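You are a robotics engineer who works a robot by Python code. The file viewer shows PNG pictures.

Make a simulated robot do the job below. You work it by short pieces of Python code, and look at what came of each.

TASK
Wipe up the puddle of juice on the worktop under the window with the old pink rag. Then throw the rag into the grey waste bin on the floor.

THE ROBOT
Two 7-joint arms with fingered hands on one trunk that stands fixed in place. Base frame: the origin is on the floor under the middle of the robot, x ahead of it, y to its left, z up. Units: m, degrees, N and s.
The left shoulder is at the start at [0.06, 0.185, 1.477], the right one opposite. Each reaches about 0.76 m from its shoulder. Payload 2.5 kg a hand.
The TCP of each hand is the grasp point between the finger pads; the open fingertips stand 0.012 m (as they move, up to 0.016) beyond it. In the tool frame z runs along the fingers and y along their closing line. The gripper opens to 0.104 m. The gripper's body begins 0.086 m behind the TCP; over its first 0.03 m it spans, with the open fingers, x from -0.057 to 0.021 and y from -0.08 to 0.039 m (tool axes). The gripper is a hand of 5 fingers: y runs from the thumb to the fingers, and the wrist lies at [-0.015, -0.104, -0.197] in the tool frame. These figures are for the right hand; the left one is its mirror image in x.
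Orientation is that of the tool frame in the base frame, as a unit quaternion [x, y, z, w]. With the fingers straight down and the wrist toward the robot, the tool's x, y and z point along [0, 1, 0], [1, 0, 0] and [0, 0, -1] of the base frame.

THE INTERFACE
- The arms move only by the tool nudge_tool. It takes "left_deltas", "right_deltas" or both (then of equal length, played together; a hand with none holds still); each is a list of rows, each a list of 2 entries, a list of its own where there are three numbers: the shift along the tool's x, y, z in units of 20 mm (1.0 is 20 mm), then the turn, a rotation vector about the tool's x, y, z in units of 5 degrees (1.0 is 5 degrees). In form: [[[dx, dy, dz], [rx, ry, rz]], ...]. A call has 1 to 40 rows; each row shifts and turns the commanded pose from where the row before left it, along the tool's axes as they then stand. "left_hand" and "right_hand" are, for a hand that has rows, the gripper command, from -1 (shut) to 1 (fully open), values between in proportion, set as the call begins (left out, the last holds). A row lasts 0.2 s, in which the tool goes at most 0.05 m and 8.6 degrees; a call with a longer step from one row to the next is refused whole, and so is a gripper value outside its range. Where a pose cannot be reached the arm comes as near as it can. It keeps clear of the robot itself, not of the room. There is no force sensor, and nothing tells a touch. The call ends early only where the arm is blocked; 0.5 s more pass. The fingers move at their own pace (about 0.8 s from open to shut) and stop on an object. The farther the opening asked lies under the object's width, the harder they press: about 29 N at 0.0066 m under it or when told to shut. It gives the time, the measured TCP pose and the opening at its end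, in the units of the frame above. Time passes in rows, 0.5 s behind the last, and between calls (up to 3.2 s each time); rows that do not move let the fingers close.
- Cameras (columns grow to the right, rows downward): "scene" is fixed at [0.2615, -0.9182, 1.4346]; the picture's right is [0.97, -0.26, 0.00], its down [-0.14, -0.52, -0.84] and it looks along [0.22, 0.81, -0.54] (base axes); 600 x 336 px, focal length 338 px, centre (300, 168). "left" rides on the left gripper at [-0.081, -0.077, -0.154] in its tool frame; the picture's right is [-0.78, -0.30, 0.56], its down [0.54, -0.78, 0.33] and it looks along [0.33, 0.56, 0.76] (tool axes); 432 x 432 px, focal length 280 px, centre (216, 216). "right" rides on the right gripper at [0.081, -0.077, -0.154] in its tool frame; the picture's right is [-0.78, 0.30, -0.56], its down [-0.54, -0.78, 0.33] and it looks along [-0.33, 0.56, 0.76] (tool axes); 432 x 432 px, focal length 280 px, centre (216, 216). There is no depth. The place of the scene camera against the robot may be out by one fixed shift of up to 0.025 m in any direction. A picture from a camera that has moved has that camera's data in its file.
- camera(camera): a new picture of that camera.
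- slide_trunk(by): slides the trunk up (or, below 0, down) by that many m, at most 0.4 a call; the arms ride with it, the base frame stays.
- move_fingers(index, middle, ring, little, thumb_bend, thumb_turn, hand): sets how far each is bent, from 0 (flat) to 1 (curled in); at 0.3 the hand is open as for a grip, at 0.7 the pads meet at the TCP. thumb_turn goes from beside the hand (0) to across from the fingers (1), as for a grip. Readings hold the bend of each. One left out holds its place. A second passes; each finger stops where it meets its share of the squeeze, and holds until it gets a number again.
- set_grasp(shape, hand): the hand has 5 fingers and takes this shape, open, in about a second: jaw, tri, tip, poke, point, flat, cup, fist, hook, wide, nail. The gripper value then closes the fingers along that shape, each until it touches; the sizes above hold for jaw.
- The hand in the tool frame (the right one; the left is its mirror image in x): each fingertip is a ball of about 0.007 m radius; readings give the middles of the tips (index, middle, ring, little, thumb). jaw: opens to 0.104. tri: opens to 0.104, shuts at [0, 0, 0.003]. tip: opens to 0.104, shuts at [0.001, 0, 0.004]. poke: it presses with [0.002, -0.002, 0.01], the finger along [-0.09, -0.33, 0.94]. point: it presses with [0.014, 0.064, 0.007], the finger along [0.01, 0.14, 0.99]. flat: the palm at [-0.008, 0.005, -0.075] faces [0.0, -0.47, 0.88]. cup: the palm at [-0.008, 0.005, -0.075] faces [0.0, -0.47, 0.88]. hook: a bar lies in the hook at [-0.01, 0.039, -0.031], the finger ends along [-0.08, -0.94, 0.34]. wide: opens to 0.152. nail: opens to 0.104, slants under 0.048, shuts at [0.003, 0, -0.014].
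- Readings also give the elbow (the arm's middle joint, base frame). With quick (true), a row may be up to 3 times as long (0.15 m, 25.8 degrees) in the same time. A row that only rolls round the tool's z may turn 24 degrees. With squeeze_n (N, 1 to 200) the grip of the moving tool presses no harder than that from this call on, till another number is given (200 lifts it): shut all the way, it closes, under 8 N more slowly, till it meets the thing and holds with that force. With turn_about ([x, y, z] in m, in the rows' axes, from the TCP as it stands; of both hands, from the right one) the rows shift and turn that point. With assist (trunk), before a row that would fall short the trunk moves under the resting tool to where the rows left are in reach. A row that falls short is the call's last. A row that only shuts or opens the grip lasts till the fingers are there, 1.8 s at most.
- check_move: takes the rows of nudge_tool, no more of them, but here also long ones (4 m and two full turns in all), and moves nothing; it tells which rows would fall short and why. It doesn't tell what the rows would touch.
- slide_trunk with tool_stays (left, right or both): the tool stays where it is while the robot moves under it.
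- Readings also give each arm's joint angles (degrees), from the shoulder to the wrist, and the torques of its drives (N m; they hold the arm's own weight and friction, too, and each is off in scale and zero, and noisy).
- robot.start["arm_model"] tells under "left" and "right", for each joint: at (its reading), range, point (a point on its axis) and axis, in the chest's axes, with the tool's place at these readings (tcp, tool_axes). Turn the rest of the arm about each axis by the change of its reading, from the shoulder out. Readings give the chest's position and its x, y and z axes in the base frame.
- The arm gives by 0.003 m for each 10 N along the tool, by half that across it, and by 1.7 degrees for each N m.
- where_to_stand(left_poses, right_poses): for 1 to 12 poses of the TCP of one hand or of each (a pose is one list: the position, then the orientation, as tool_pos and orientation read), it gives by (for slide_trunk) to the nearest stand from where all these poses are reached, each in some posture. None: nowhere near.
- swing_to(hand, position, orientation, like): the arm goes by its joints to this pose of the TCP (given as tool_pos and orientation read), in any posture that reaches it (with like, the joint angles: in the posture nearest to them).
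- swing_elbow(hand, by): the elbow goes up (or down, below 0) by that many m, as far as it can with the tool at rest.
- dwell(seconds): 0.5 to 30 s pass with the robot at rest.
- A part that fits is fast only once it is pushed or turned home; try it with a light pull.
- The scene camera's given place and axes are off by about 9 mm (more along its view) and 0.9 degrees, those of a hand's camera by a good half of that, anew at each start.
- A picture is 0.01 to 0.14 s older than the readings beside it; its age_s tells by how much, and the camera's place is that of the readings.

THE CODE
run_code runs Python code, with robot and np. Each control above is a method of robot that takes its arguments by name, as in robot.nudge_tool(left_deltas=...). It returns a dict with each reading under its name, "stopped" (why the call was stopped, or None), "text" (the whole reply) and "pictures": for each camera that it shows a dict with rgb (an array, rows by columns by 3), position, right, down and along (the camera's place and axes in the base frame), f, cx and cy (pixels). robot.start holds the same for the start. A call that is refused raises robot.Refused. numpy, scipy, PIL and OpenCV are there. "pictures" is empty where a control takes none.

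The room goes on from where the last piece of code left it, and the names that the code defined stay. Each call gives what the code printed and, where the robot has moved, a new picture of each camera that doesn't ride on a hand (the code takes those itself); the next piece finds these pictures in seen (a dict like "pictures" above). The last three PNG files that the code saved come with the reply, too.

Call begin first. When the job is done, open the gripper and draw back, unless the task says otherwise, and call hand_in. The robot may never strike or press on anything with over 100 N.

Request:
begin()

```text
The code runs in /workdir/runs/start0.
clock: 0.0
left_tool_pos: [0.5308, -0.0039, 1.2378]
left_orientation: [0.706, 0.708, 0.001, 0.0]
left_opening: 0.1033
left_shape: jaw
left_bend: [0.3, 0.3, 0.3, 0.3, 0.3, 0.97]
left_fingertips: [[-0.0058, 0.0584, 0.0032], [0.0115, 0.0588, 0.0034], [0.0279, 0.0601, -0.0001], [0.0431, 0.0563, -0.0184], [-0.0005, -0.0591, 0.0026]]
left_joint angles: [74.2, 16.7, -77.7, 88.1, 40.1, -83.2, 68.8]
left_joint torques: [10.66, 0.04, 4.94, 1.4, -0.73, 0.23, 0.16]
left_elbow: [0.314, 0.2448, 1.4083]
right_tool_pos: [0.309, -0.4325, 1.1536]
right_orientation: [0.707, 0.707, -0.001, 0.001]
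right_opening: 0.1039
right_shape: jaw
right_bend: [0.3, 0.3, 0.3, 0.3, 0.3, 0.97]
right_fingertips: [[0.0057, 0.0588, 0.0028], [-0.0119, 0.0591, 0.0047], [-0.0275, 0.0588, 0.0003], [-0.0431, 0.0561, -0.0189], [0.0004, -0.0588, 0.0026]]
right_joint angles: [22.9, 110.7, -71.7, 113.4, 43.6, -4.5, 52.9]
right_joint torques: [2.88, 11.9, 2.76, 0.16, -0.09, 0.6, 0.04]
right_elbow: [0.0338, -0.4459, 1.5505]
trunk travel left (down, up): [-0.872, 0.068]
chest position: [0.0011, 0.0002, 1.4768]
chest axes: [[1.0, 0.0002, 0.0], [-0.0002, 1.0, 0.0], [0.0, 0.0, 1.0]]
at 0 s; pictures: scene
```

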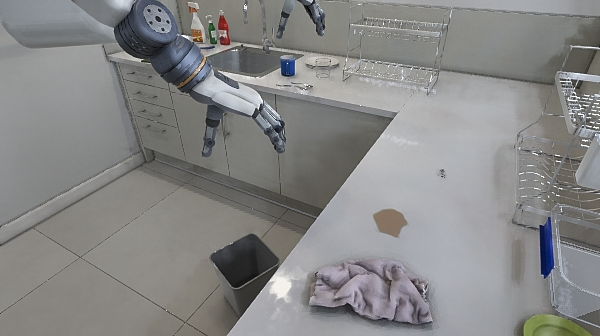

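```python
from PIL import Image
import numpy as np, cv2
print(robot.start.keys())
def save(p,name,s=2):
    im=Image.fromarray(np.asarray(p['rgb']).astype(np.uint8)); im=im.resize((int(im.width*s),int(im.height*s)),Image.LANCZOS); im.save(name)
S=robot.start['pictures']['scene']
print({k:v for k,v in S.items() if k!='rgb'})
save(S,'scene.png',3)
L=robot.camera(camera='left')['pictures']['left']; save(L,'l.png')
R=robot.camera(camera='right')['pictures']['right']; save(R,'r.png')
print({k:v for k,v in L.items() if k!='rgb'})
print({k:v for k,v in R.items() if k!='rgb'})
print(robot.start['arm_model'])
```

```text
dict_keys(['stopped', 'text', 'clock', 'left_tool_pos', 'left_orientation', 'left_opening', 'left_shape', 'left_bend', 'left_fingertips', 'left_joint angles', 'left_joint torques', 'left_elbow', 'right_tool_pos', 'right_orientation', 'right_opening', 'right_shape', 'right_bend', 'right_fingertips', 'right_joint angles', 'right_joint torques', 'right_elbow', 'trunk travel left (down, up)', 'chest position', 'chest axes', 'pictures', 'arm_model'])
{'position': array([ 0.2615, -0.9182,  1.4346]), 'right': array([ 0.9656, -0.26  ,  0.    ]), 'down': array([-0.1412, -0.5246, -0.8396]), 'along': array([ 0.2183,  0.8107, -0.5433]), 'f': 338.5, 'cx': 300.0, 'cy': 168.0, 'age_s': 0.036}
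{'position': array([ 0.4557, -0.0866,  1.3942]), 'right': array([-0.2962, -0.7764, -0.5564]), 'down': array([-0.7771,  0.5345, -0.3321]), 'along': array([ 0.5553,  0.334 , -0.7617]), 'f': 280.3, 'cx': 216.0, 'cy': 216.0, 'age_s': 0.024}
{'position': array([ 0.2314, -0.3506,  1.31  ]), 'right': array([ 0.2963, -0.7767,  0.5558]), 'down': array([-0.7769, -0.5345, -0.3329]), 'along': array([ 0.5556, -0.3332, -0.7618]), 'f': 280.3, 'cx': 216.0, 'cy': 216.0, 'age_s': 0.018}
{'left': {'at': [74.22, 16.72, -77.67, 88.12, 40.13, -83.19, 68.82], 'range': [[-66.0, 170.0], [-23.0, 147.0], [-147.0, 147.0], [2.0, 144.0], [-164.0, 164.0], [-115.0, 115.0], [-172.0, 172.0]], 'point': [[0.06, 0.1262, 0.0], [0.06, 0.185, 0.0], [0.1346, 0.2083, -0.0211], [0.3154, 0.244, -0.0677], [0.3634, 0.1733, -0.063], [0.4268, 0.0096, -0.0417], [0.4599, 0.0097, -0.0857]], 'axis': [[0.0, -1.0, 0.0], [0.272, 0.0, 0.9623], [-0.9216, -0.2877, 0.2605], [-0.2066, -0.2046, -0.9568], [-0.3586, 0.9257, -0.1205], [-0.7446, -0.3615, -0.5611], [-0.6015, -0.0009, 0.7989]], 'slides': [False, False, False, False, False, False, False], 'tcp': [0.5312, -0.0052, -0.239], 'tool_axes': [[-0.0007, 1.0, 0.0006], [1.0, 0.0007, -0.0004], [-0.0004, 0.0006, -1.0]]}, 'right': {'at': [22.93, 110.74, -71.73, 113.37, 43.61, -4.46, 52.86], 'range': [[-66.0, 170.0], [-23.0, 147.0], [-147.0, 147.0], [2.0, 144.0], [-164.0, 164.0], [-115.0, 115.0], [-172.0, 172.0]], 'point': [[0.06, -0.1262, 0.0], [0.06, -0.185, 0.0], [0.0488, -0.2608, 0.0264], [0.0354, -0.4442, 0.0741], [0.091, -0.4589, 0.0107], [0.2036, -0.4479, -0.1251], [0.2367, -0.4479, -0.169]], 'axis': [[0.0, -1.0, 0.0], [-0.921, 0.0, -0.3896], [-0.138, -0.9352, 0.3261], [0.7603, 0.111, 0.64], [0.6374, 0.0623, -0.768], [0.6368, -0.6039, 0.4794], [0.6017, 0.0004, -0.7987]], 'slides':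 [False, False, False, False, False, False, False], 'tcp': [0.3081, -0.4328, -0.3223], 'tool_axes': [[-0.0002, 1.0, 0.0003], [1.0, 0.0002, -0.0001], [-0.0001, 0.0003, -1.0]]}}
at 0 s; pictures: scene.png, l.png, r.png
```

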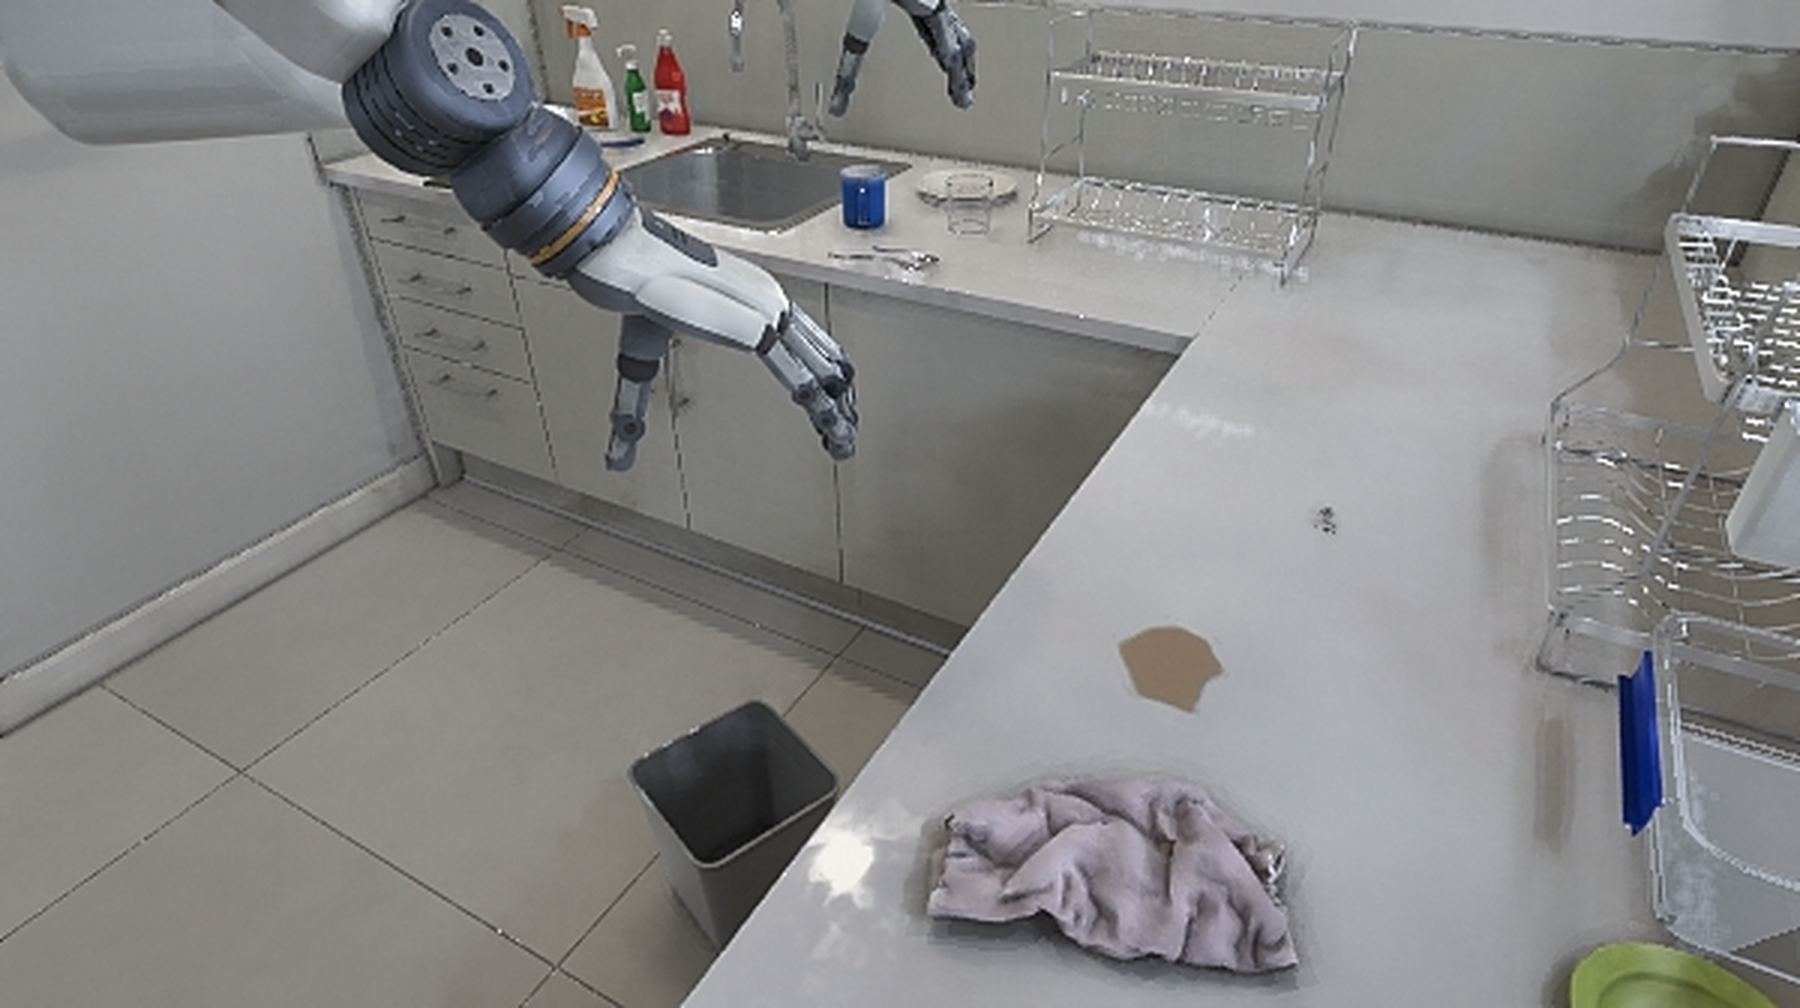

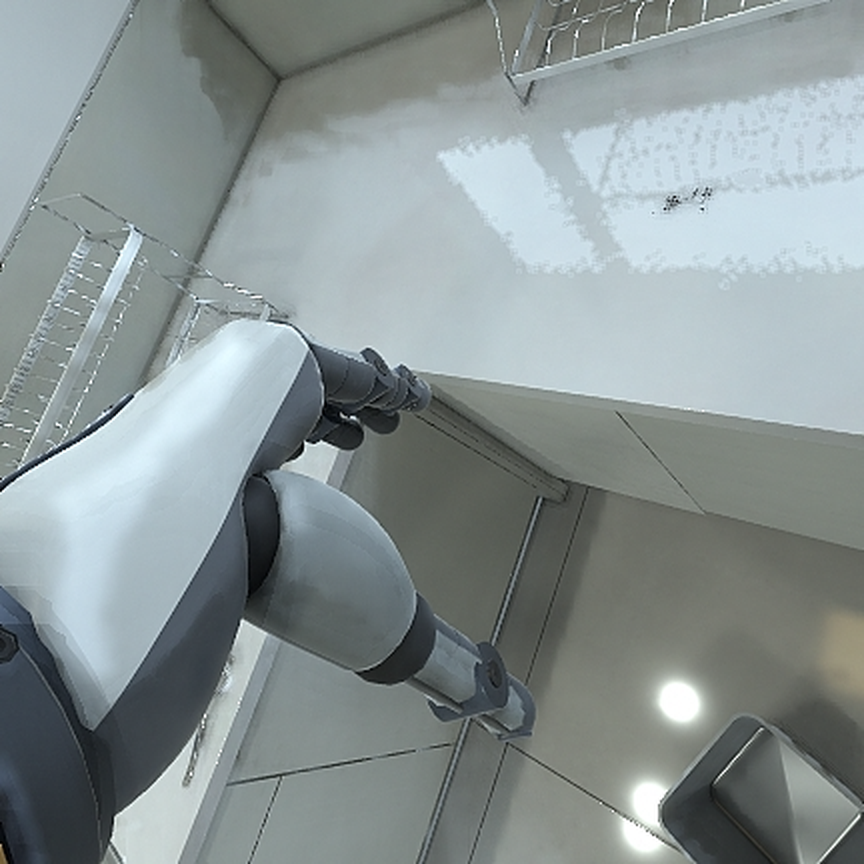

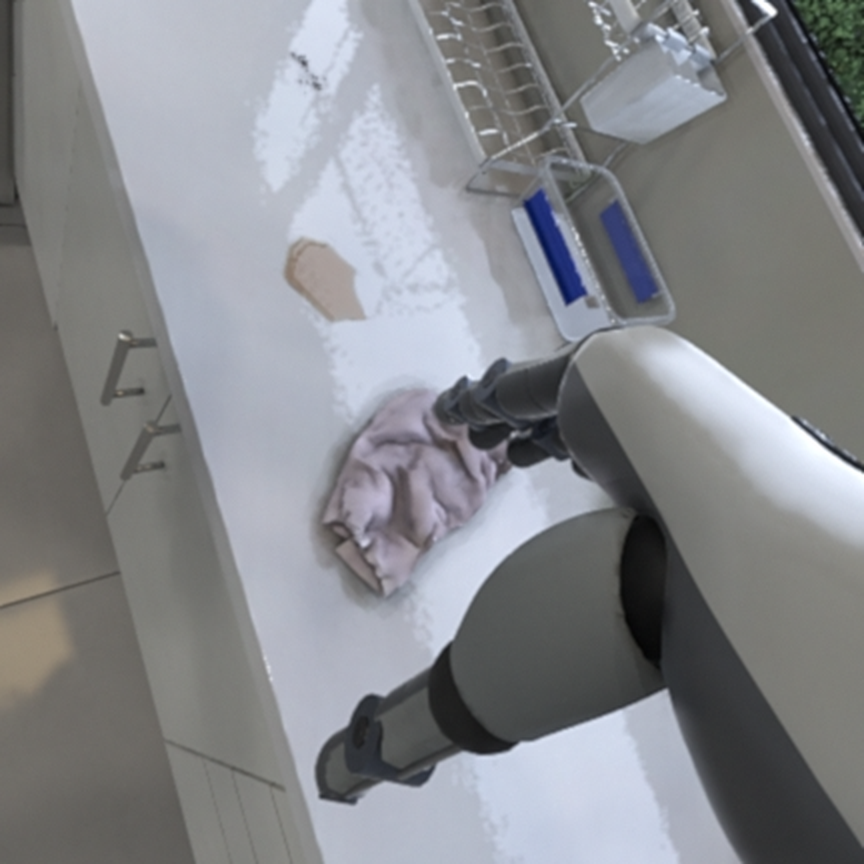

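```python
from scipy.spatial.transform import Rotation as Rot
def ray(p,u,v):
    d=np.array(p['along'])+np.array(p['right'])*(u-p['cx'])/p['f']+np.array(p['down'])*(v-p['cy'])/p['f']
    return np.array(p['position']),d/np.linalg.norm(d)
def tri(*rs):
    A=np.zeros((3,3));b=np.zeros(3)
    for o,d in rs:
        M=np.eye(3)-np.outer(d,d);A+=M;b+=M@o
    x=np.linalg.solve(A,b)
    return x.round(4),[round(float(np.linalg.norm(np.cross(x-o,d))),4) for o,d in rs]
def onz(p,u,v,z):
    o,d=ray(p,u,v);return (o+d*(z-o[2])/d[2]).round(4)
def proj(p,X):
    X=np.array(X)-p['position'];z=X@p['along'];return np.array([p['cx']+p['f']*(X@p['right'])/z,p['cy']+p['f']*(X@p['down'])/z])
print('puddle',tri(ray(S,1170/3,665/3),ray(R,323/2,278/2)))
print('puddle tip',tri(ray(S,1195/3,712/3),ray(R,365/2,319/2)))
print('crumbs',tri(ray(S,1326/3,520/3),ray(R,305/2,70/2),ray(L,688/2,199/2)))
print('crumbs',tri(ray(R,305/2,70/2),ray(L,688/2,199/2)))
print('rag corner',tri(ray(S,930/3,915/3),ray(R,385/2,597/2)))
print('rack foot',tri(ray(S,1540/3,668/3),ray(R,468/2,190/2)))
for z in [0.85,0.88,0.9,0.92]:
    print(z,'edge S',onz(S,683/3,1005/3,z),onz(S,1195/3,338/3,z),'edge R',onz(R,325/2,860/2,z),onz(R,75/2,0,z),'edge L',onz(L,420/2,371/2,z),onz(L,862/2,435/2,z))
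```

```text
puddle (array([ 0.6368, -0.3703,  0.8697]), [0.0023, 0.0023])
puddle tip (array([ 0.6268, -0.4268,  0.8713]), [0.004, 0.004])
crumbs (array([ 0.8841, -0.2268,  0.8763]), [0.003, 0.0081, 0.0078])
crumbs (array([ 0.8985, -0.2285,  0.863 ]), [0.0065, 0.0065])
rag corner (array([ 0.3767, -0.5507,  0.8839]), [0.0031, 0.0031])
rack foot (array([ 0.9112, -0.4631,  0.8802]), [0.0045, 0.0045])
0.85 edge S [ 0.2263 -0.5473  0.85  ] [1.0129 0.2637 0.85  ] edge R [ 0.1928 -0.5937  0.85  ] [ 0.7484 -0.0437  0.85  ] edge L [0.9485 0.1364 0.85  ] [ 0.6038 -0.2049  0.85  ]
0.88 edge S [ 0.2281 -0.5664  0.88  ] [0.9743 0.203  0.88  ] edge R [ 0.1953 -0.5779  0.88  ] [ 0.7146 -0.0637  0.88  ] edge L [0.9213 0.1241 0.88  ] [ 0.5956 -0.1983  0.88  ]
0.9 edge S [ 0.2293 -0.5791  0.9   ] [0.9486 0.1626 0.9   ] edge R [ 0.197  -0.5673  0.9   ] [ 0.6922 -0.077   0.9   ] edge L [0.9032 0.1159 0.9   ] [ 0.5902 -0.194   0.9   ]
0.92 edge S [ 0.2305 -0.5917  0.92  ] [0.9229 0.1222 0.92  ] edge R [ 0.1987 -0.5567  0.92  ] [ 0.6697 -0.0904  0.92  ] edge L [0.8851 0.1077 0.92  ] [ 0.5848 -0.1897  0.92  ]
at 0 s; pictures: none, as the robot has not moved
```

```python
def topdown(p,z,x0,x1,y0,y1,res=0.001,grid=0.05):
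    # image: up = +x, left = +y
    xs=np.arange(x1,x0,-res);ys=np.arange(y1,y0,-res)
    X,Y=np.meshgrid(xs,ys,indexing='ij')
    P=np.stack([X,Y,np.full_like(X,z)],-1)-p['position']
    zz=P@p['along'];u=p['cx']+p['f']*(P@p['right'])/zz;v=p['cy']+p['f']*(P@p['down'])/zz
    u[zz<0]=-10
    im=cv2.remap(np.asarray(p['rgb']).astype(np.uint8),(u-0.5).astype(np.float32),(v-0.5).astype(np.float32),cv2.INTER_CUBIC)
    im=np.ascontiguousarray(im)
    if grid:
        for gx in np.arange(np.ceil(x0/grid)*grid,x1,grid):
            r=int(round((x1-gx)/res));
            if r<im.shape[0]: im[r,::4]=(255,255,0); cv2.putText(im,'%.2f'%gx,(0,r),0,0.4,(255,0,0),1)
        for gy in np.arange(np.ceil(y0/grid)*grid,y1,grid):
            c=int(round((y1-gy)/res));
            if c<im.shape[1]: im[::4,c]=(255,255,0); cv2.putText(im,'%.2f'%gy,(c-18,12),0,0.4,(255,0,0),1)
    return im
a=topdown(S,0.87,0.25,1.0,-0.85,-0.1);b=topdown(R,0.87,0.25,1.0,-0.85,-0.1)
Image.fromarray(np.hstack([a,b])).save('td.png')
for z in [0.25,0.3,0.35,0.4]:
    print(z,[onz(S,u/3,v/3,z)[:2] for u,v in [(628,770),(755,698),(840,778),(708,867)]],[onz(L,u/2,v/2,z)[:2] for u,v in [(658,815),(745,712)]])
```

```text
0.25 [array([0.1415, 0.2349]), array([0.3515, 0.3403]), array([0.451 , 0.1351]), array([0.2408, 0.0261])] [array([0.3661, 0.2777]), array([0.4574, 0.0682])]
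0.3 [array([0.1466, 0.1862]), array([0.3477, 0.2872]), array([0.443 , 0.0906]), array([ 0.2417, -0.0138])] [array([0.37  , 0.2618]), array([0.4573, 0.0614])]
0.35 [array([0.1516, 0.1376]), array([0.3439, 0.2341]), array([0.435 , 0.0462]), array([ 0.2425, -0.0536])] [array([0.3739, 0.2459]), array([0.4572, 0.0546])]
0.4 [array([0.1567, 0.0889]), array([0.3401, 0.181 ]), array([0.427 , 0.0017]), array([ 0.2434, -0.0935])] [array([0.3778, 0.2299]), array([0.4571, 0.0479])]
at 0 s; pictures: td.png
```

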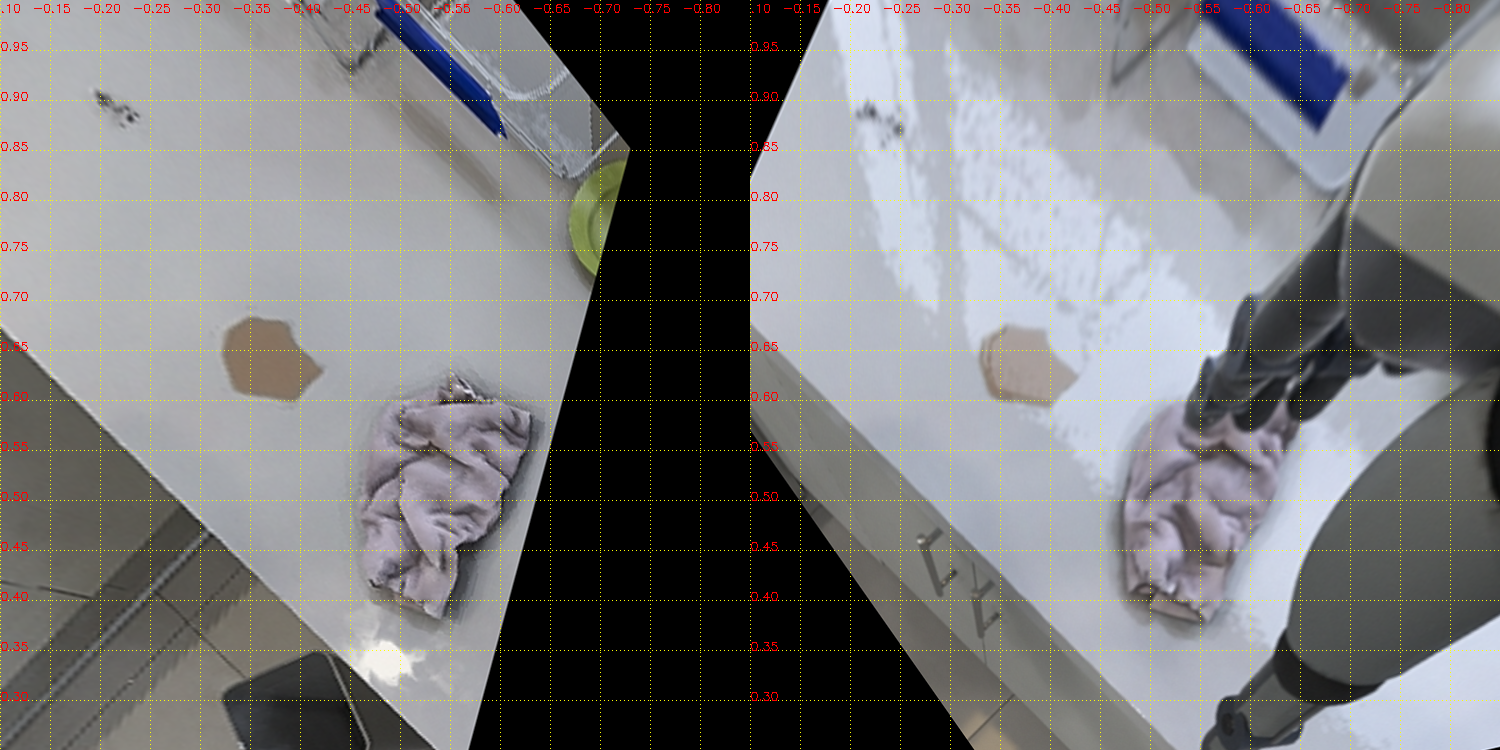

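```python
st=dict(robot.start)
def upd(r):
    for k,v in r.items():
        if k not in('pictures',): st[k]=v
    return r
def pose(h): return np.array(st[h+'_tool_pos'],float),Rot.from_quat(st[h+'_orientation'])
R0=Rot.from_matrix(np.array([[0,1,0],[1,0,0],[0,0,-1]]).T)
def ori(yaw,tilt=0,roll=0):
    # yaw: heading of tool y; tilt>0: fingers lean toward tool y (outward)
    return Rot.from_euler('z',yaw,degrees=True)*R0*Rot.from_euler('x',-tilt,degrees=True)*Rot.from_euler('y',roll,degrees=True)
def rows_between(p0,r0,p1,r1,step=0.03,astep=6):
    p0=np.array(p0,float);p1=np.array(p1,float)
    rv=(r0.inv()*r1).as_rotvec()
    n=int(max(1,np.ceil(np.linalg.norm(p1-p0)/step),np.ceil(np.degrees(np.linalg.norm(rv))/astep)))
    rows=[];r=r0
    for i in range(n):
        d=r.inv().apply((p1-p0)/n)
        rows.append([(d/0.02).tolist(),(np.degrees(rv/n)/5).tolist()])
        r=r*Rot.from_rotvec(rv/n)
    return rows
def path_rows(h,wps,step=0.03,astep=6,start=None):
    p,r=start if start else pose(h);rows=[]
    for w in wps:
        q,rr=w
        if rr is None: rr=r
        rows+=rows_between(p,r,q,rr,step,astep);p,r=np.array(q,float),rr
    return rows
def show(h='right'):
    p,r=pose(h)
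    print(h,'t',st['clock'],'pos',p,'z',r.apply([0,0,1]).round(3),'y',r.apply([0,1,0]).round(3),'open',st[h+'_opening'],'stopped',st.get('stopped'))
    print('  q',st[h+'_joint angles'],'tq',st[h+'_joint torques'],'elbow',st[h+'_elbow'],'chest z',st['chest position'][2])
def go(h,wps,step=0.03,astep=6,grip=None,start=None,**kw):
    rows=path_rows(h,wps,step,astep,start)
    for i in range(0,len(rows),40):
        a={h+'_deltas':rows[i:i+40]}
        if grip is not None:a[h+'_hand']=grip
        r=upd(robot.nudge_tool(**a,**kw))
        if r['stopped']: print('STOP',r['text']);break
    show(h);return r
def chk(h,wps):
    rows=path_rows(h,wps,0.1,20)
    print(robot.check_move(**{h+'_deltas':rows})['text'])
def P(p,r): return list(map(float,p))+r.as_quat().tolist()
print(ori(-20,15).apply([0,0,1]))
for tilt in [0,10,20,30]:
  for yaw in [-20,-45,-90]:
    r=robot.where_to_stand(right_poses=[P([0.51,-0.545,0.88],ori(yaw,tilt)),P([0.51,-0.545,1.0],ori(yaw,tilt)),P([0.68,-0.35,0.89],ori(yaw,tilt))])
    print(tilt,yaw,r['text'])
```

```text
[ 0.24321035 -0.08852133 -0.96592583]
0 -20 by: None
0 -45 by: None
0 -90 by: None
10 -20 by: -0.4
10 -45 by: None
10 -90 by: None
20 -20 by: -0.4
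20 -45 by: -0.4
20 -90 by: None
30 -20 by: -0.4
30 -45 by: -0.4
30 -90 by: None
at 0 s; pictures: scene
```

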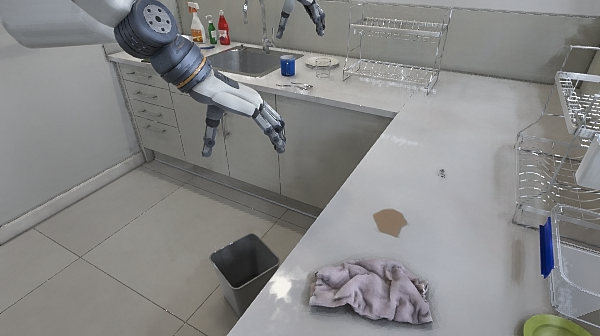

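```python
chk('left',[([0.42,0.22,1.26],ori(0,-10))])
go('left',[([0.42,0.22,1.26],ori(0,-10))],step=0.04)
go('right',[([0.42,-0.50,1.22],ori(-25,0))],step=0.04)
upd(robot.slide_trunk(by=-0.15)); show('right');show('left')
def cam(c):
    r=robot.camera(camera=c);return r['pictures'][c]
L1=cam('left');R1=cam('right');save(L1,'l.png');save(R1,'r.png')
```

```text
every row is in reach
left fingertips at the last pose, as now bent (base frame): [[0.477, 0.213, 1.247], [0.478, 0.23, 1.246], [0.48, 0.247, 1.25], [0.48, 0.262, 1.269], [0.362, 0.219, 1.269]]
left t 1.9 pos [0.4229 0.219  1.2592] z [-0.17  -0.002 -0.985] y [ 0.985  0.001 -0.17 ] open 0.1038 stopped None
  q [68.4, 66.5, -66.0, 120.6, 63.4, -80.8, 52.3] tq [7.32, 1.87, 4.58, 0.72, -0.56, 0.28, 0.14] elbow [0.1774, 0.422, 1.4402] chest z 1.4769
right t 3.4 pos [ 0.4207 -0.5     1.221 ] z [-0.005  0.008 -1.   ] y [ 0.905 -0.425 -0.008] open 0.1036 stopped None
  q [-13.1, 108.4, -18.3, 94.1, 78.3, -27.2, 46.6] tq [6.08, 13.98, 3.4, -0.53, -0.51, 0.78, 0.07] elbow [0.0989, -0.4428, 1.5497] chest z 1.4769
right t 5.9 pos [ 0.4201 -0.5004  1.0724] z [-0.002  0.006 -1.   ] y [ 0.906 -0.423 -0.004] open 0.1036 stopped None
  q [-12.8, 109.0, -18.9, 94.3, 78.6, -26.6, 46.7] tq [5.32, 12.66, 3.57, -0.93, -0.52, 0.74, 0.09] elbow [0.0975, -0.4397, 1.4034] chest z 1.3265
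left t 5.9 pos [0.4235 0.2196 1.1118] z [-0.173 -0.002 -0.985] y [ 0.985  0.001 -0.173] open 0.1038 stopped None
  q [70.7, 66.6, -68.1, 120.6, 64.1, -80.6, 52.7] tq [6.47, 2.01, 4.09, 0.27, -0.59, 0.41, 0.17] elbow [0.1806, 0.4233, 1.2925] chest z 1.3265
at 6 s; pictures: scene, l.png, r.png
```

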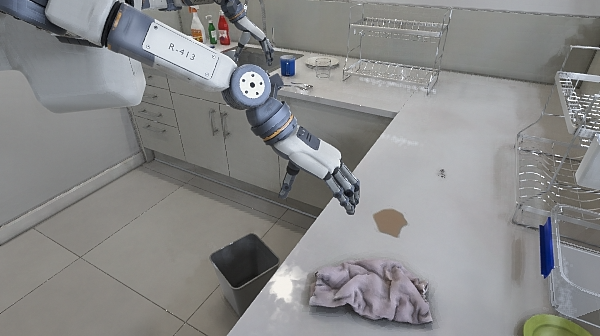

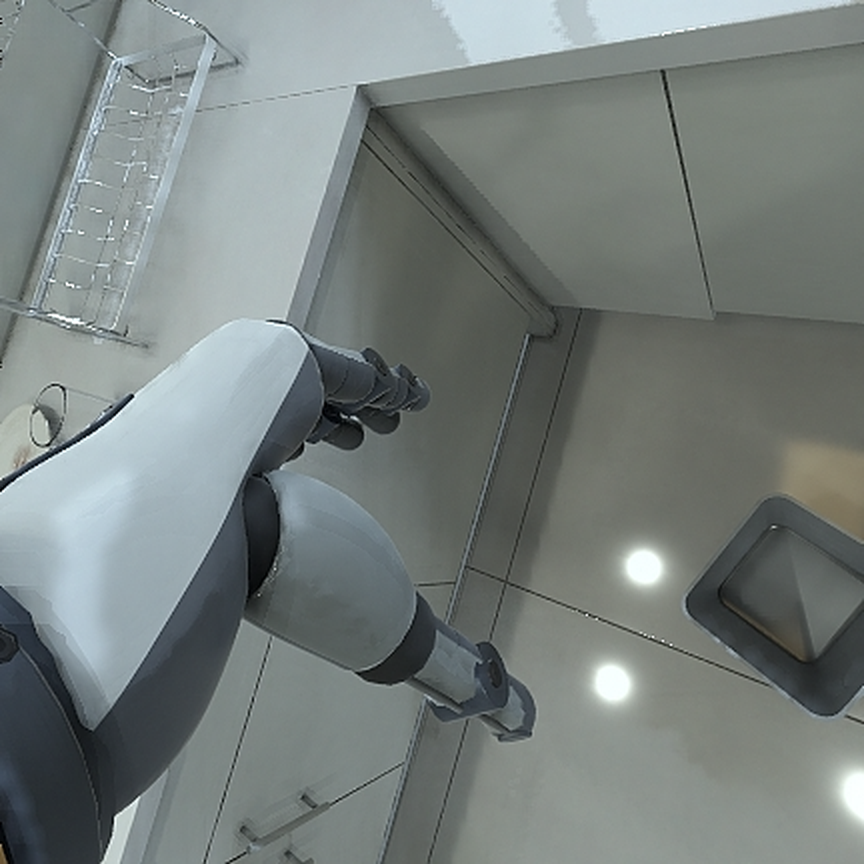

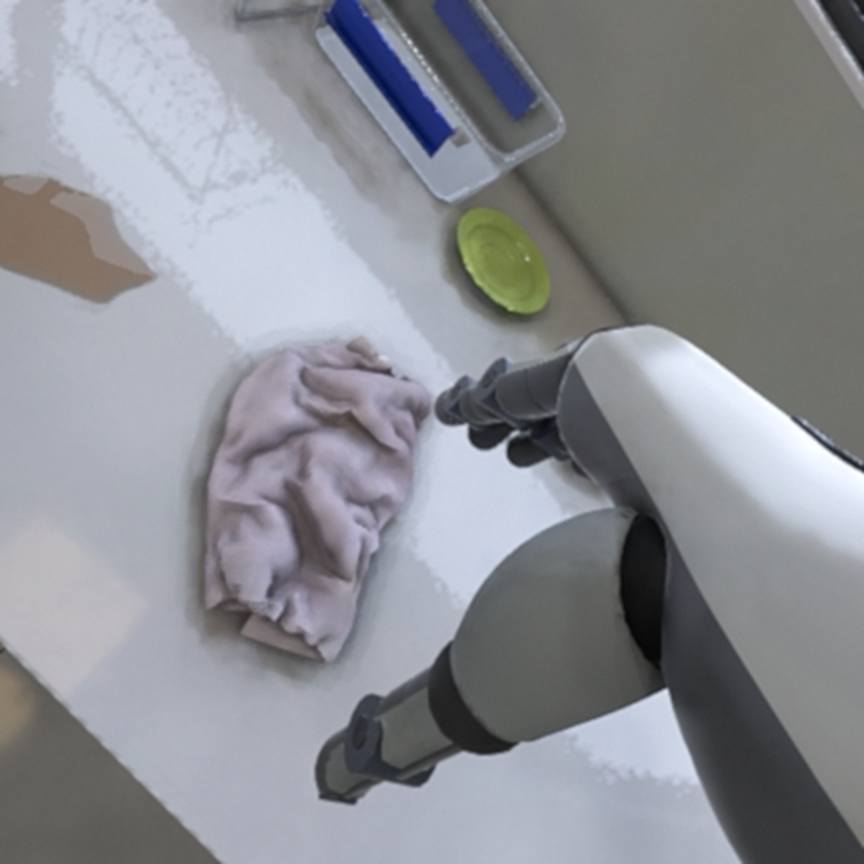

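```python
print('bin',tri(ray(S,755/3,699/3),ray(L1,684/2,601/2),ray(L,658/2,815/2)),tri(ray(S,840/3,778/3),ray(L1,779/2,494/2),ray(L,745/2,712/2)),tri(ray(S,628/3,770/3),ray(L1,826/2,717/2)))
upd(robot.slide_trunk(by=-0.17,tool_stays='right')); show('right');show('left')
go('right',[([0.46,-0.44,1.04],ori(-25,0))])
R2=cam('right');save(R2,'r2.png')
go('right',[([0.45,-0.57,1.04],ori(-25,0))])
R3=cam('right');save(R3,'r3.png')
```

```text
bin (array([0.362 , 0.2602, 0.3188]), [0.0166, 0.007, 0.0102]) (array([0.4464, 0.0633, 0.3266]), [0.0084, 0.004, 0.0121]) (array([0.1565, 0.1832, 0.2998]), [0.0101, 0.0101])
right t 7.4 pos [ 0.4206 -0.5007  1.0704] z [-0.002  0.003 -1.   ] y [ 0.906 -0.423 -0.003] open 0.1036 stopped None
  q [-2.9, 115.2, -22.7, 95.6, 92.0, -31.2, 36.9] tq [6.11, 13.35, 3.58, -1.14, -0.24, 0.7, 0.01] elbow [0.087, -0.432, 1.3734] chest z 1.2669
left t 7.4 pos [0.4226 0.2182 1.05  ] z [-0.172 -0.    -0.985] y [ 0.985  0.001 -0.172] open 0.1038 stopped None
  q [69.3, 66.5, -67.2, 120.5, 63.5, -80.6, 52.7] tq [7.62, 1.7, 4.63, 0.58, -0.41, 0.25, 0.07] elbow [0.1819, 0.4228, 1.2291] chest z 1.2669
right t 8.5 pos [ 0.4602 -0.4389  1.04  ] z [ 0.003 -0.001 -1.   ] y [ 0.905 -0.425  0.003] open 0.1036 stopped None
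  q [-27.2, 117.4, -1.2, 99.3, 73.2, -32.1, 63.7] tq [7.3, 9.95, 3.15, -0.72, -0.64, 0.57, 0.07] elbow [0.1325, -0.4271, 1.371] chest z 1.2673
right t 10.0 pos [ 0.4491 -0.5712  1.0418] z [ 0.003 -0.001 -1.   ] y [ 0.909 -0.417  0.003] open 0.1036 stopped None
  q [-34.9, 105.2, 9.6, 69.3, 105.3, -34.1, 10.4] tq [7.16, 13.22, 3.18, -0.61, -0.26, 1.05, 0.08] elbow [0.1207, -0.4428, 1.3137] chest z 1.2673
at 10 s; pictures: scene, r2.png, r3.png
```

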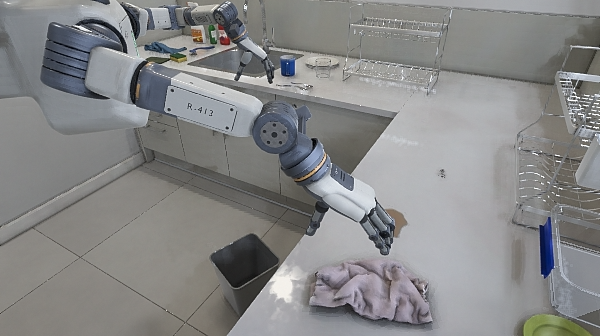

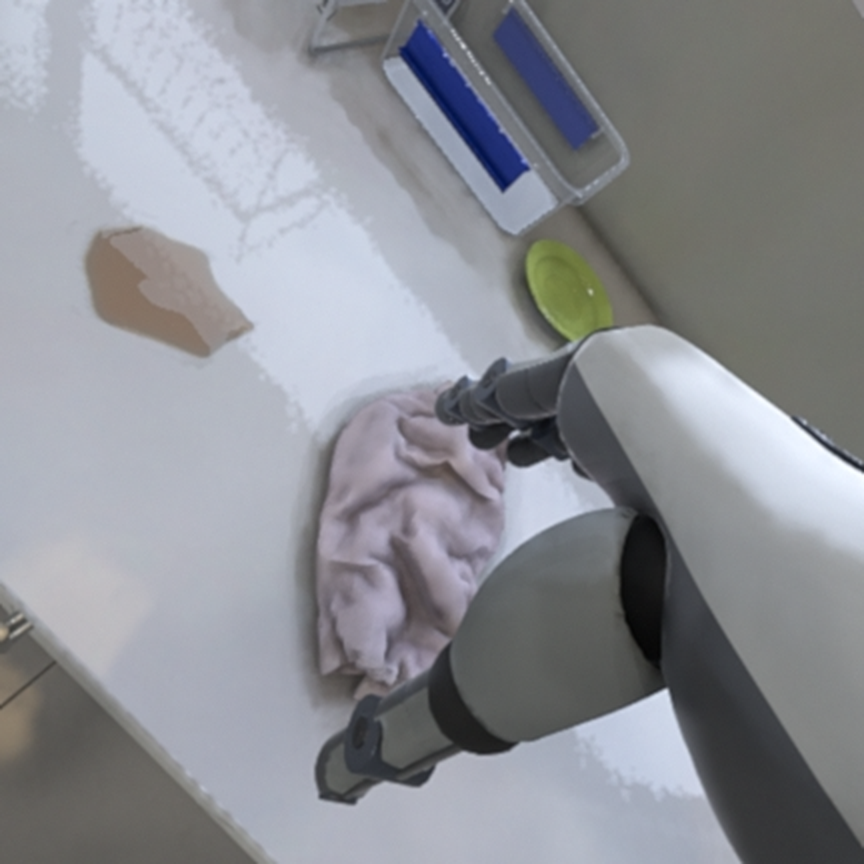

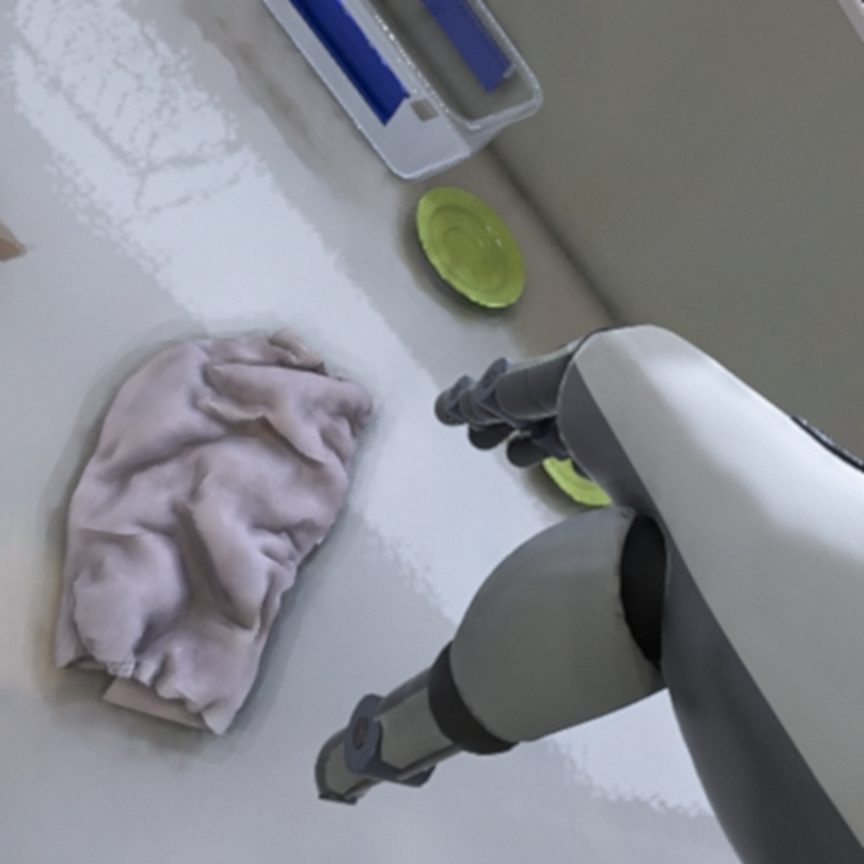

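```python
print('tip',tri(ray(R1,156/2,277/2),ray(R2,254/2,326/2),ray(R3,26/2,249/2)))
print('corner',tri(ray(R1,104/2,303/2),ray(R2,206/2,357/2)))
print('rag corner',tri(ray(R1,241/2,634/2),ray(R2,353/2,697/2),ray(R3,103/2,698/2)))
print('rag corner',tri(ray(R1,207/2,609/2),ray(R2,322/2,675/2),ray(R3,57/2,667/2)))
import matplotlib; matplotlib.use('Agg'); import matplotlib.pyplot as plt
box=(0.35,0.65,-0.68,-0.42)
zs=np.arange(0.855,0.94,0.002)
def g(p,z): return cv2.cvtColor(topdown(p,z,*box,grid=0),cv2.COLOR_RGB2GRAY).astype(np.float32)
def ncc(a,b,s=6):
    f=lambda x:cv2.GaussianBlur(x,(0,0),s)
    ma,mb=f(a),f(b);return (f(a*b)-ma*mb)/np.sqrt((f(a*a)-ma*ma+2)*(f(b*b)-mb*mb+2))
C=np.array([ncc(g(R1,z),g(R3,z))+ncc(g(R2,z),g(R3,z))+ncc(g(R1,z),g(R2,z)) for z in zs])
H=zs[C.argmax(0)];H[C.max(0)<1.6]=np.nan
fig,ax=plt.subplots(1,2,figsize=(15,8))
ext=[box[3],box[2],box[0],box[1]]
ax[0].imshow(topdown(R3,0.89,*box,grid=0),extent=ext);m=ax[1].imshow(H,extent=ext,cmap='turbo');plt.colorbar(m);plt.tight_layout();plt.savefig('h.png')
```

```text
tip (array([ 0.6397, -0.4274,  0.8586]), [0.0017, 0.0004, 0.0013])
corner (array([ 0.614 , -0.4002,  0.8481]), [0.0002, 0.0002])
rag corner (array([ 0.4017, -0.4997,  0.8581]), [0.001, 0.0003, 0.0007])
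rag corner (array([ 0.4162, -0.4781,  0.8615]), [0.0007, 0.0007, 0.0011])
Traceback (most recent call last):
  File "code7", line 6, in <module>
    import matplotlib; matplotlib.use('Agg'); import matplotlib.pyplot as plt
    ^^^^^^^^^^^^^^^^^
ModuleNotFoundError: No module named 'matplotlib'
at 10 s; pictures: none, as the robot has not moved
```

```python
box=(0.35,0.68,-0.68,-0.42)
zs=np.arange(0.84,0.93,0.002)
def g(p,z): return cv2.cvtColor(topdown(p,z,*box,grid=0),cv2.COLOR_RGB2GRAY).astype(np.float32)
def ncc(a,b,s=6):
    f=lambda x:cv2.GaussianBlur(x,(0,0),s)
    ma,mb=f(a),f(b);return (f(a*b)-ma*mb)/np.sqrt((f(a*a)-ma*ma+2)*(f(b*b)-mb*mb+2))
C=np.array([ncc(g(R1,z),g(R3,z))+ncc(g(R2,z),g(R3,z))+ncc(g(R1,z),g(R2,z)) for z in zs])
H=zs[C.argmax(0)];bad=C.max(0)<1.6
hm=cv2.applyColorMap(np.clip((H-0.84)/0.08*255,0,255).astype(np.uint8),cv2.COLORMAP_TURBO)[...,::-1].copy();hm[bad]=0
im=np.hstack([topdown(R3,0.875,*box),hm]);Image.fromarray(im).resize((im.shape[1]*3,im.shape[0]*3),Image.LANCZOS).save('h.png')
print('y   ',' '.join('%5.2f'%(box[3]-c*0.001) for c in range(40,240,15)))
for r in range(40,310,15): print('%.3f'%(box[1]-r*0.001),' '.join(' --- ' if bad[r,c] else '%5.3f'%H[r,c] for c in range(40,240,15)))
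```

```text
y    -0.46 -0.47 -0.49 -0.51 -0.52 -0.54 -0.55 -0.56 -0.58 -0.59 -0.61 -0.62 -0.64 -0.66
0.640  ---   ---   ---   ---   ---  0.844 0.846 0.852 0.848 0.842 0.862 0.846  ---   --- 
0.625  ---   ---   ---  0.840 0.854 0.862 0.866 0.870 0.864 0.882 0.868 0.848  ---   --- 
0.610  ---   ---  0.866 0.868 0.874 0.878 0.890 0.884 0.902 0.878 0.866  ---   ---   --- 
0.595  ---  0.854 0.878 0.876 0.918 0.918 0.908 0.842 0.840 0.868  ---   ---   ---   --- 
0.580  ---  0.866 0.874 0.920 0.884 0.882 0.872 0.864 0.858  ---   ---   ---   ---   --- 
0.565 0.856 0.872 0.870 0.886 0.886 0.884 0.888 0.886 0.872 0.850  ---  0.872 0.862 0.848
0.550 0.860 0.868 0.870 0.886 0.884 0.880 0.880 0.890 0.882 0.886 0.882 0.878 0.866 0.854
0.535 0.860 0.868 0.872 0.882 0.880 0.882 0.882 0.876 0.860 0.886 0.882 0.880 0.866 0.852
0.520 0.862 0.868 0.878 0.878 0.880 0.888 0.894 0.886 0.882 0.884 0.854 0.894 0.864 0.846
0.505 0.866 0.868 0.876 0.878 0.884 0.890 0.886 0.884 0.886 0.880 0.866 0.868 0.850  --- 
0.490 0.862 0.868 0.878 0.880 0.880 0.888 0.888 0.884 0.876 0.876 0.862  ---   ---   --- 
0.475 0.852 0.866 0.876 0.882 0.878 0.888 0.886 0.886 0.878  ---   ---   ---   ---   --- 
0.460 0.846 0.850 0.880 0.880 0.878 0.890 0.886 0.856  ---   ---   ---   ---   ---   --- 
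0.445  ---  0.844 0.878 0.884 0.878 0.874 0.888 0.890  ---  0.880 0.862 0.842  ---   --- 
0.430  ---  0.860 0.878 0.884 0.880 0.874 0.858 0.840 0.890 0.868 0.848  ---   ---   --- 
0.415  ---  0.840 0.872 0.882 0.880  ---   ---   ---  0.882 0.862 0.842  ---   ---   --- 
0.400  ---  0.844 0.840  ---   ---   ---   ---   ---   ---  0.842  ---   ---   ---   --- 
0.385  ---   ---   ---   ---   ---   ---   ---   ---   ---   ---   ---   ---   ---   ---
at 10 s; pictures: h.png
```

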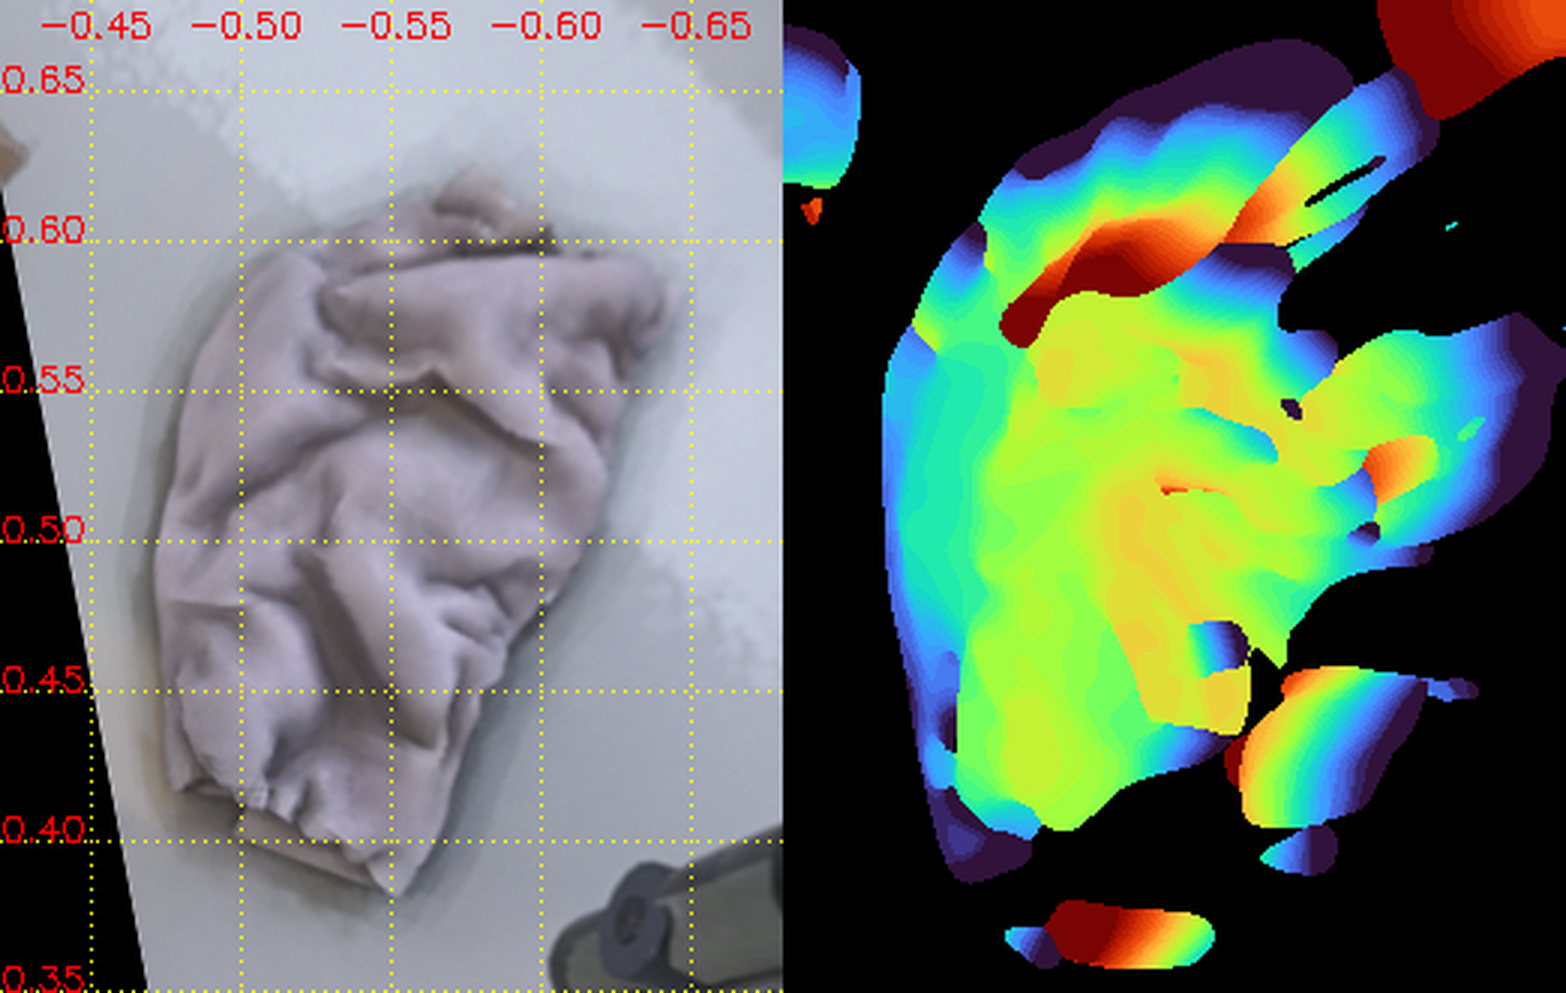

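```python
go('right',[([0.50,-0.545,1.05],ori(-25,0))])
r=upd(robot.slide_trunk(by=-0.07)); show('right')
r=upd(robot.slide_trunk(by=-0.06,tool_stays='right')); print(r['text'][:300]); show('right');show('left')
chk('right',[([0.51,-0.545,0.87],ori(-25,0)),([0.51,-0.545,1.0],ori(-25,0)),([0.65,-0.378,1.0],ori(-20,20)),([0.65,-0.378,0.88],ori(-20,20)),([0.70,-0.378,0.88],ori(-20,20))])
R4=cam('right');save(R4,'r.png')
Image.fromarray(np.hstack([topdown(R2,0.855,0.55,0.75,-0.48,-0.28,res=0.0004),topdown(S,0.855,0.55,0.75,-0.48,-0.28,res=0.0004),topdown(R,0.855,0.55,0.75,-0.48,-0.28,res=0.0004)])).save('td.png')
```

```text
right t 10.8 pos [ 0.5019 -0.5447  1.0508] z [-0.007  0.    -1.   ] y [ 0.905 -0.425 -0.007] open 0.1036 stopped None
  q [-52.4, 117.2, 19.8, 61.6, 115.0, -32.7, 12.7] tq [9.02, 7.93, 2.59, -1.18, -0.28, 1.03, 0.09] elbow [0.1749, -0.4238, 1.3312] chest z 1.2673
right t 12.2 pos [ 0.5021 -0.5457  0.9811] z [-0.004 -0.    -1.   ] y [ 0.905 -0.425 -0.004] open 0.1036 stopped None
  q [-51.4, 117.5, 18.1, 61.8, 116.4, -32.1, 12.0] tq [8.05, 9.3, 2.94, -1.44, -0.07, 1.05, 0.07] elbow [0.174, -0.4215, 1.2635] chest z 1.1957
clock: 13.9
left_tool_pos: [0.4232, 0.2187, 0.9204]
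left_orientation: [0.704, 0.705, -0.062, -0.061]
left_opening: 0.1038
left_shape: jaw
left_bend: [0.3, 0.3, 0.3, 0.3, 0.3, 0.97]
left_fingertips: [[-0.0058, 0.0584, 0.0032], [0.0115, 0.0588, 0.0034], [0.0279, 0.0601, -0.0001], [0.0431, 0.0563, -0.0
right t 13.9 pos [ 0.5024 -0.5449  0.9803] z [-0.004 -0.    -1.   ] y [ 0.905 -0.425 -0.004] open 0.1036 stopped None
  q [-41.5, 118.5, 17.1, 61.3, 115.7, -41.2, 11.0] tq [7.81, 10.63, 3.01, -1.34, -0.12, 1.04, 0.04] elbow [0.1638, -0.4206, 1.2225] chest z 1.136
left t 13.9 pos [0.4232 0.2187 0.9204] z [-0.173 -0.002 -0.985] y [ 0.985  0.001 -0.173] open 0.1038 stopped None
  q [70.6, 66.6, -68.1, 120.4, 64.0, -80.4, 52.6] tq [6.5, 2.48, 4.52, 0.19, -0.61, 0.45, 0.09] elbow [0.1786, 0.4232, 1.1008] chest z 1.136
right hand would fall short: row 9, 10 (row 9: joint 1, 2 at its end (1 is at the shoulder); short by 0.026 m and 0.0 degrees; another posture of the arm reaches the last pose; with assist the robot looks for a place from which the rows are in reach)
right fingertips at the last pose, as now bent (base frame): [[0.754, -0.392, 0.897], [0.75, -0.408, 0.896], [0.742, -0.424, 0.9], [0.729, -0.435, 0.917], [0.649, -0.359, 0.858]]
at 14 s; pictures: scene, r.png, td.png
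```

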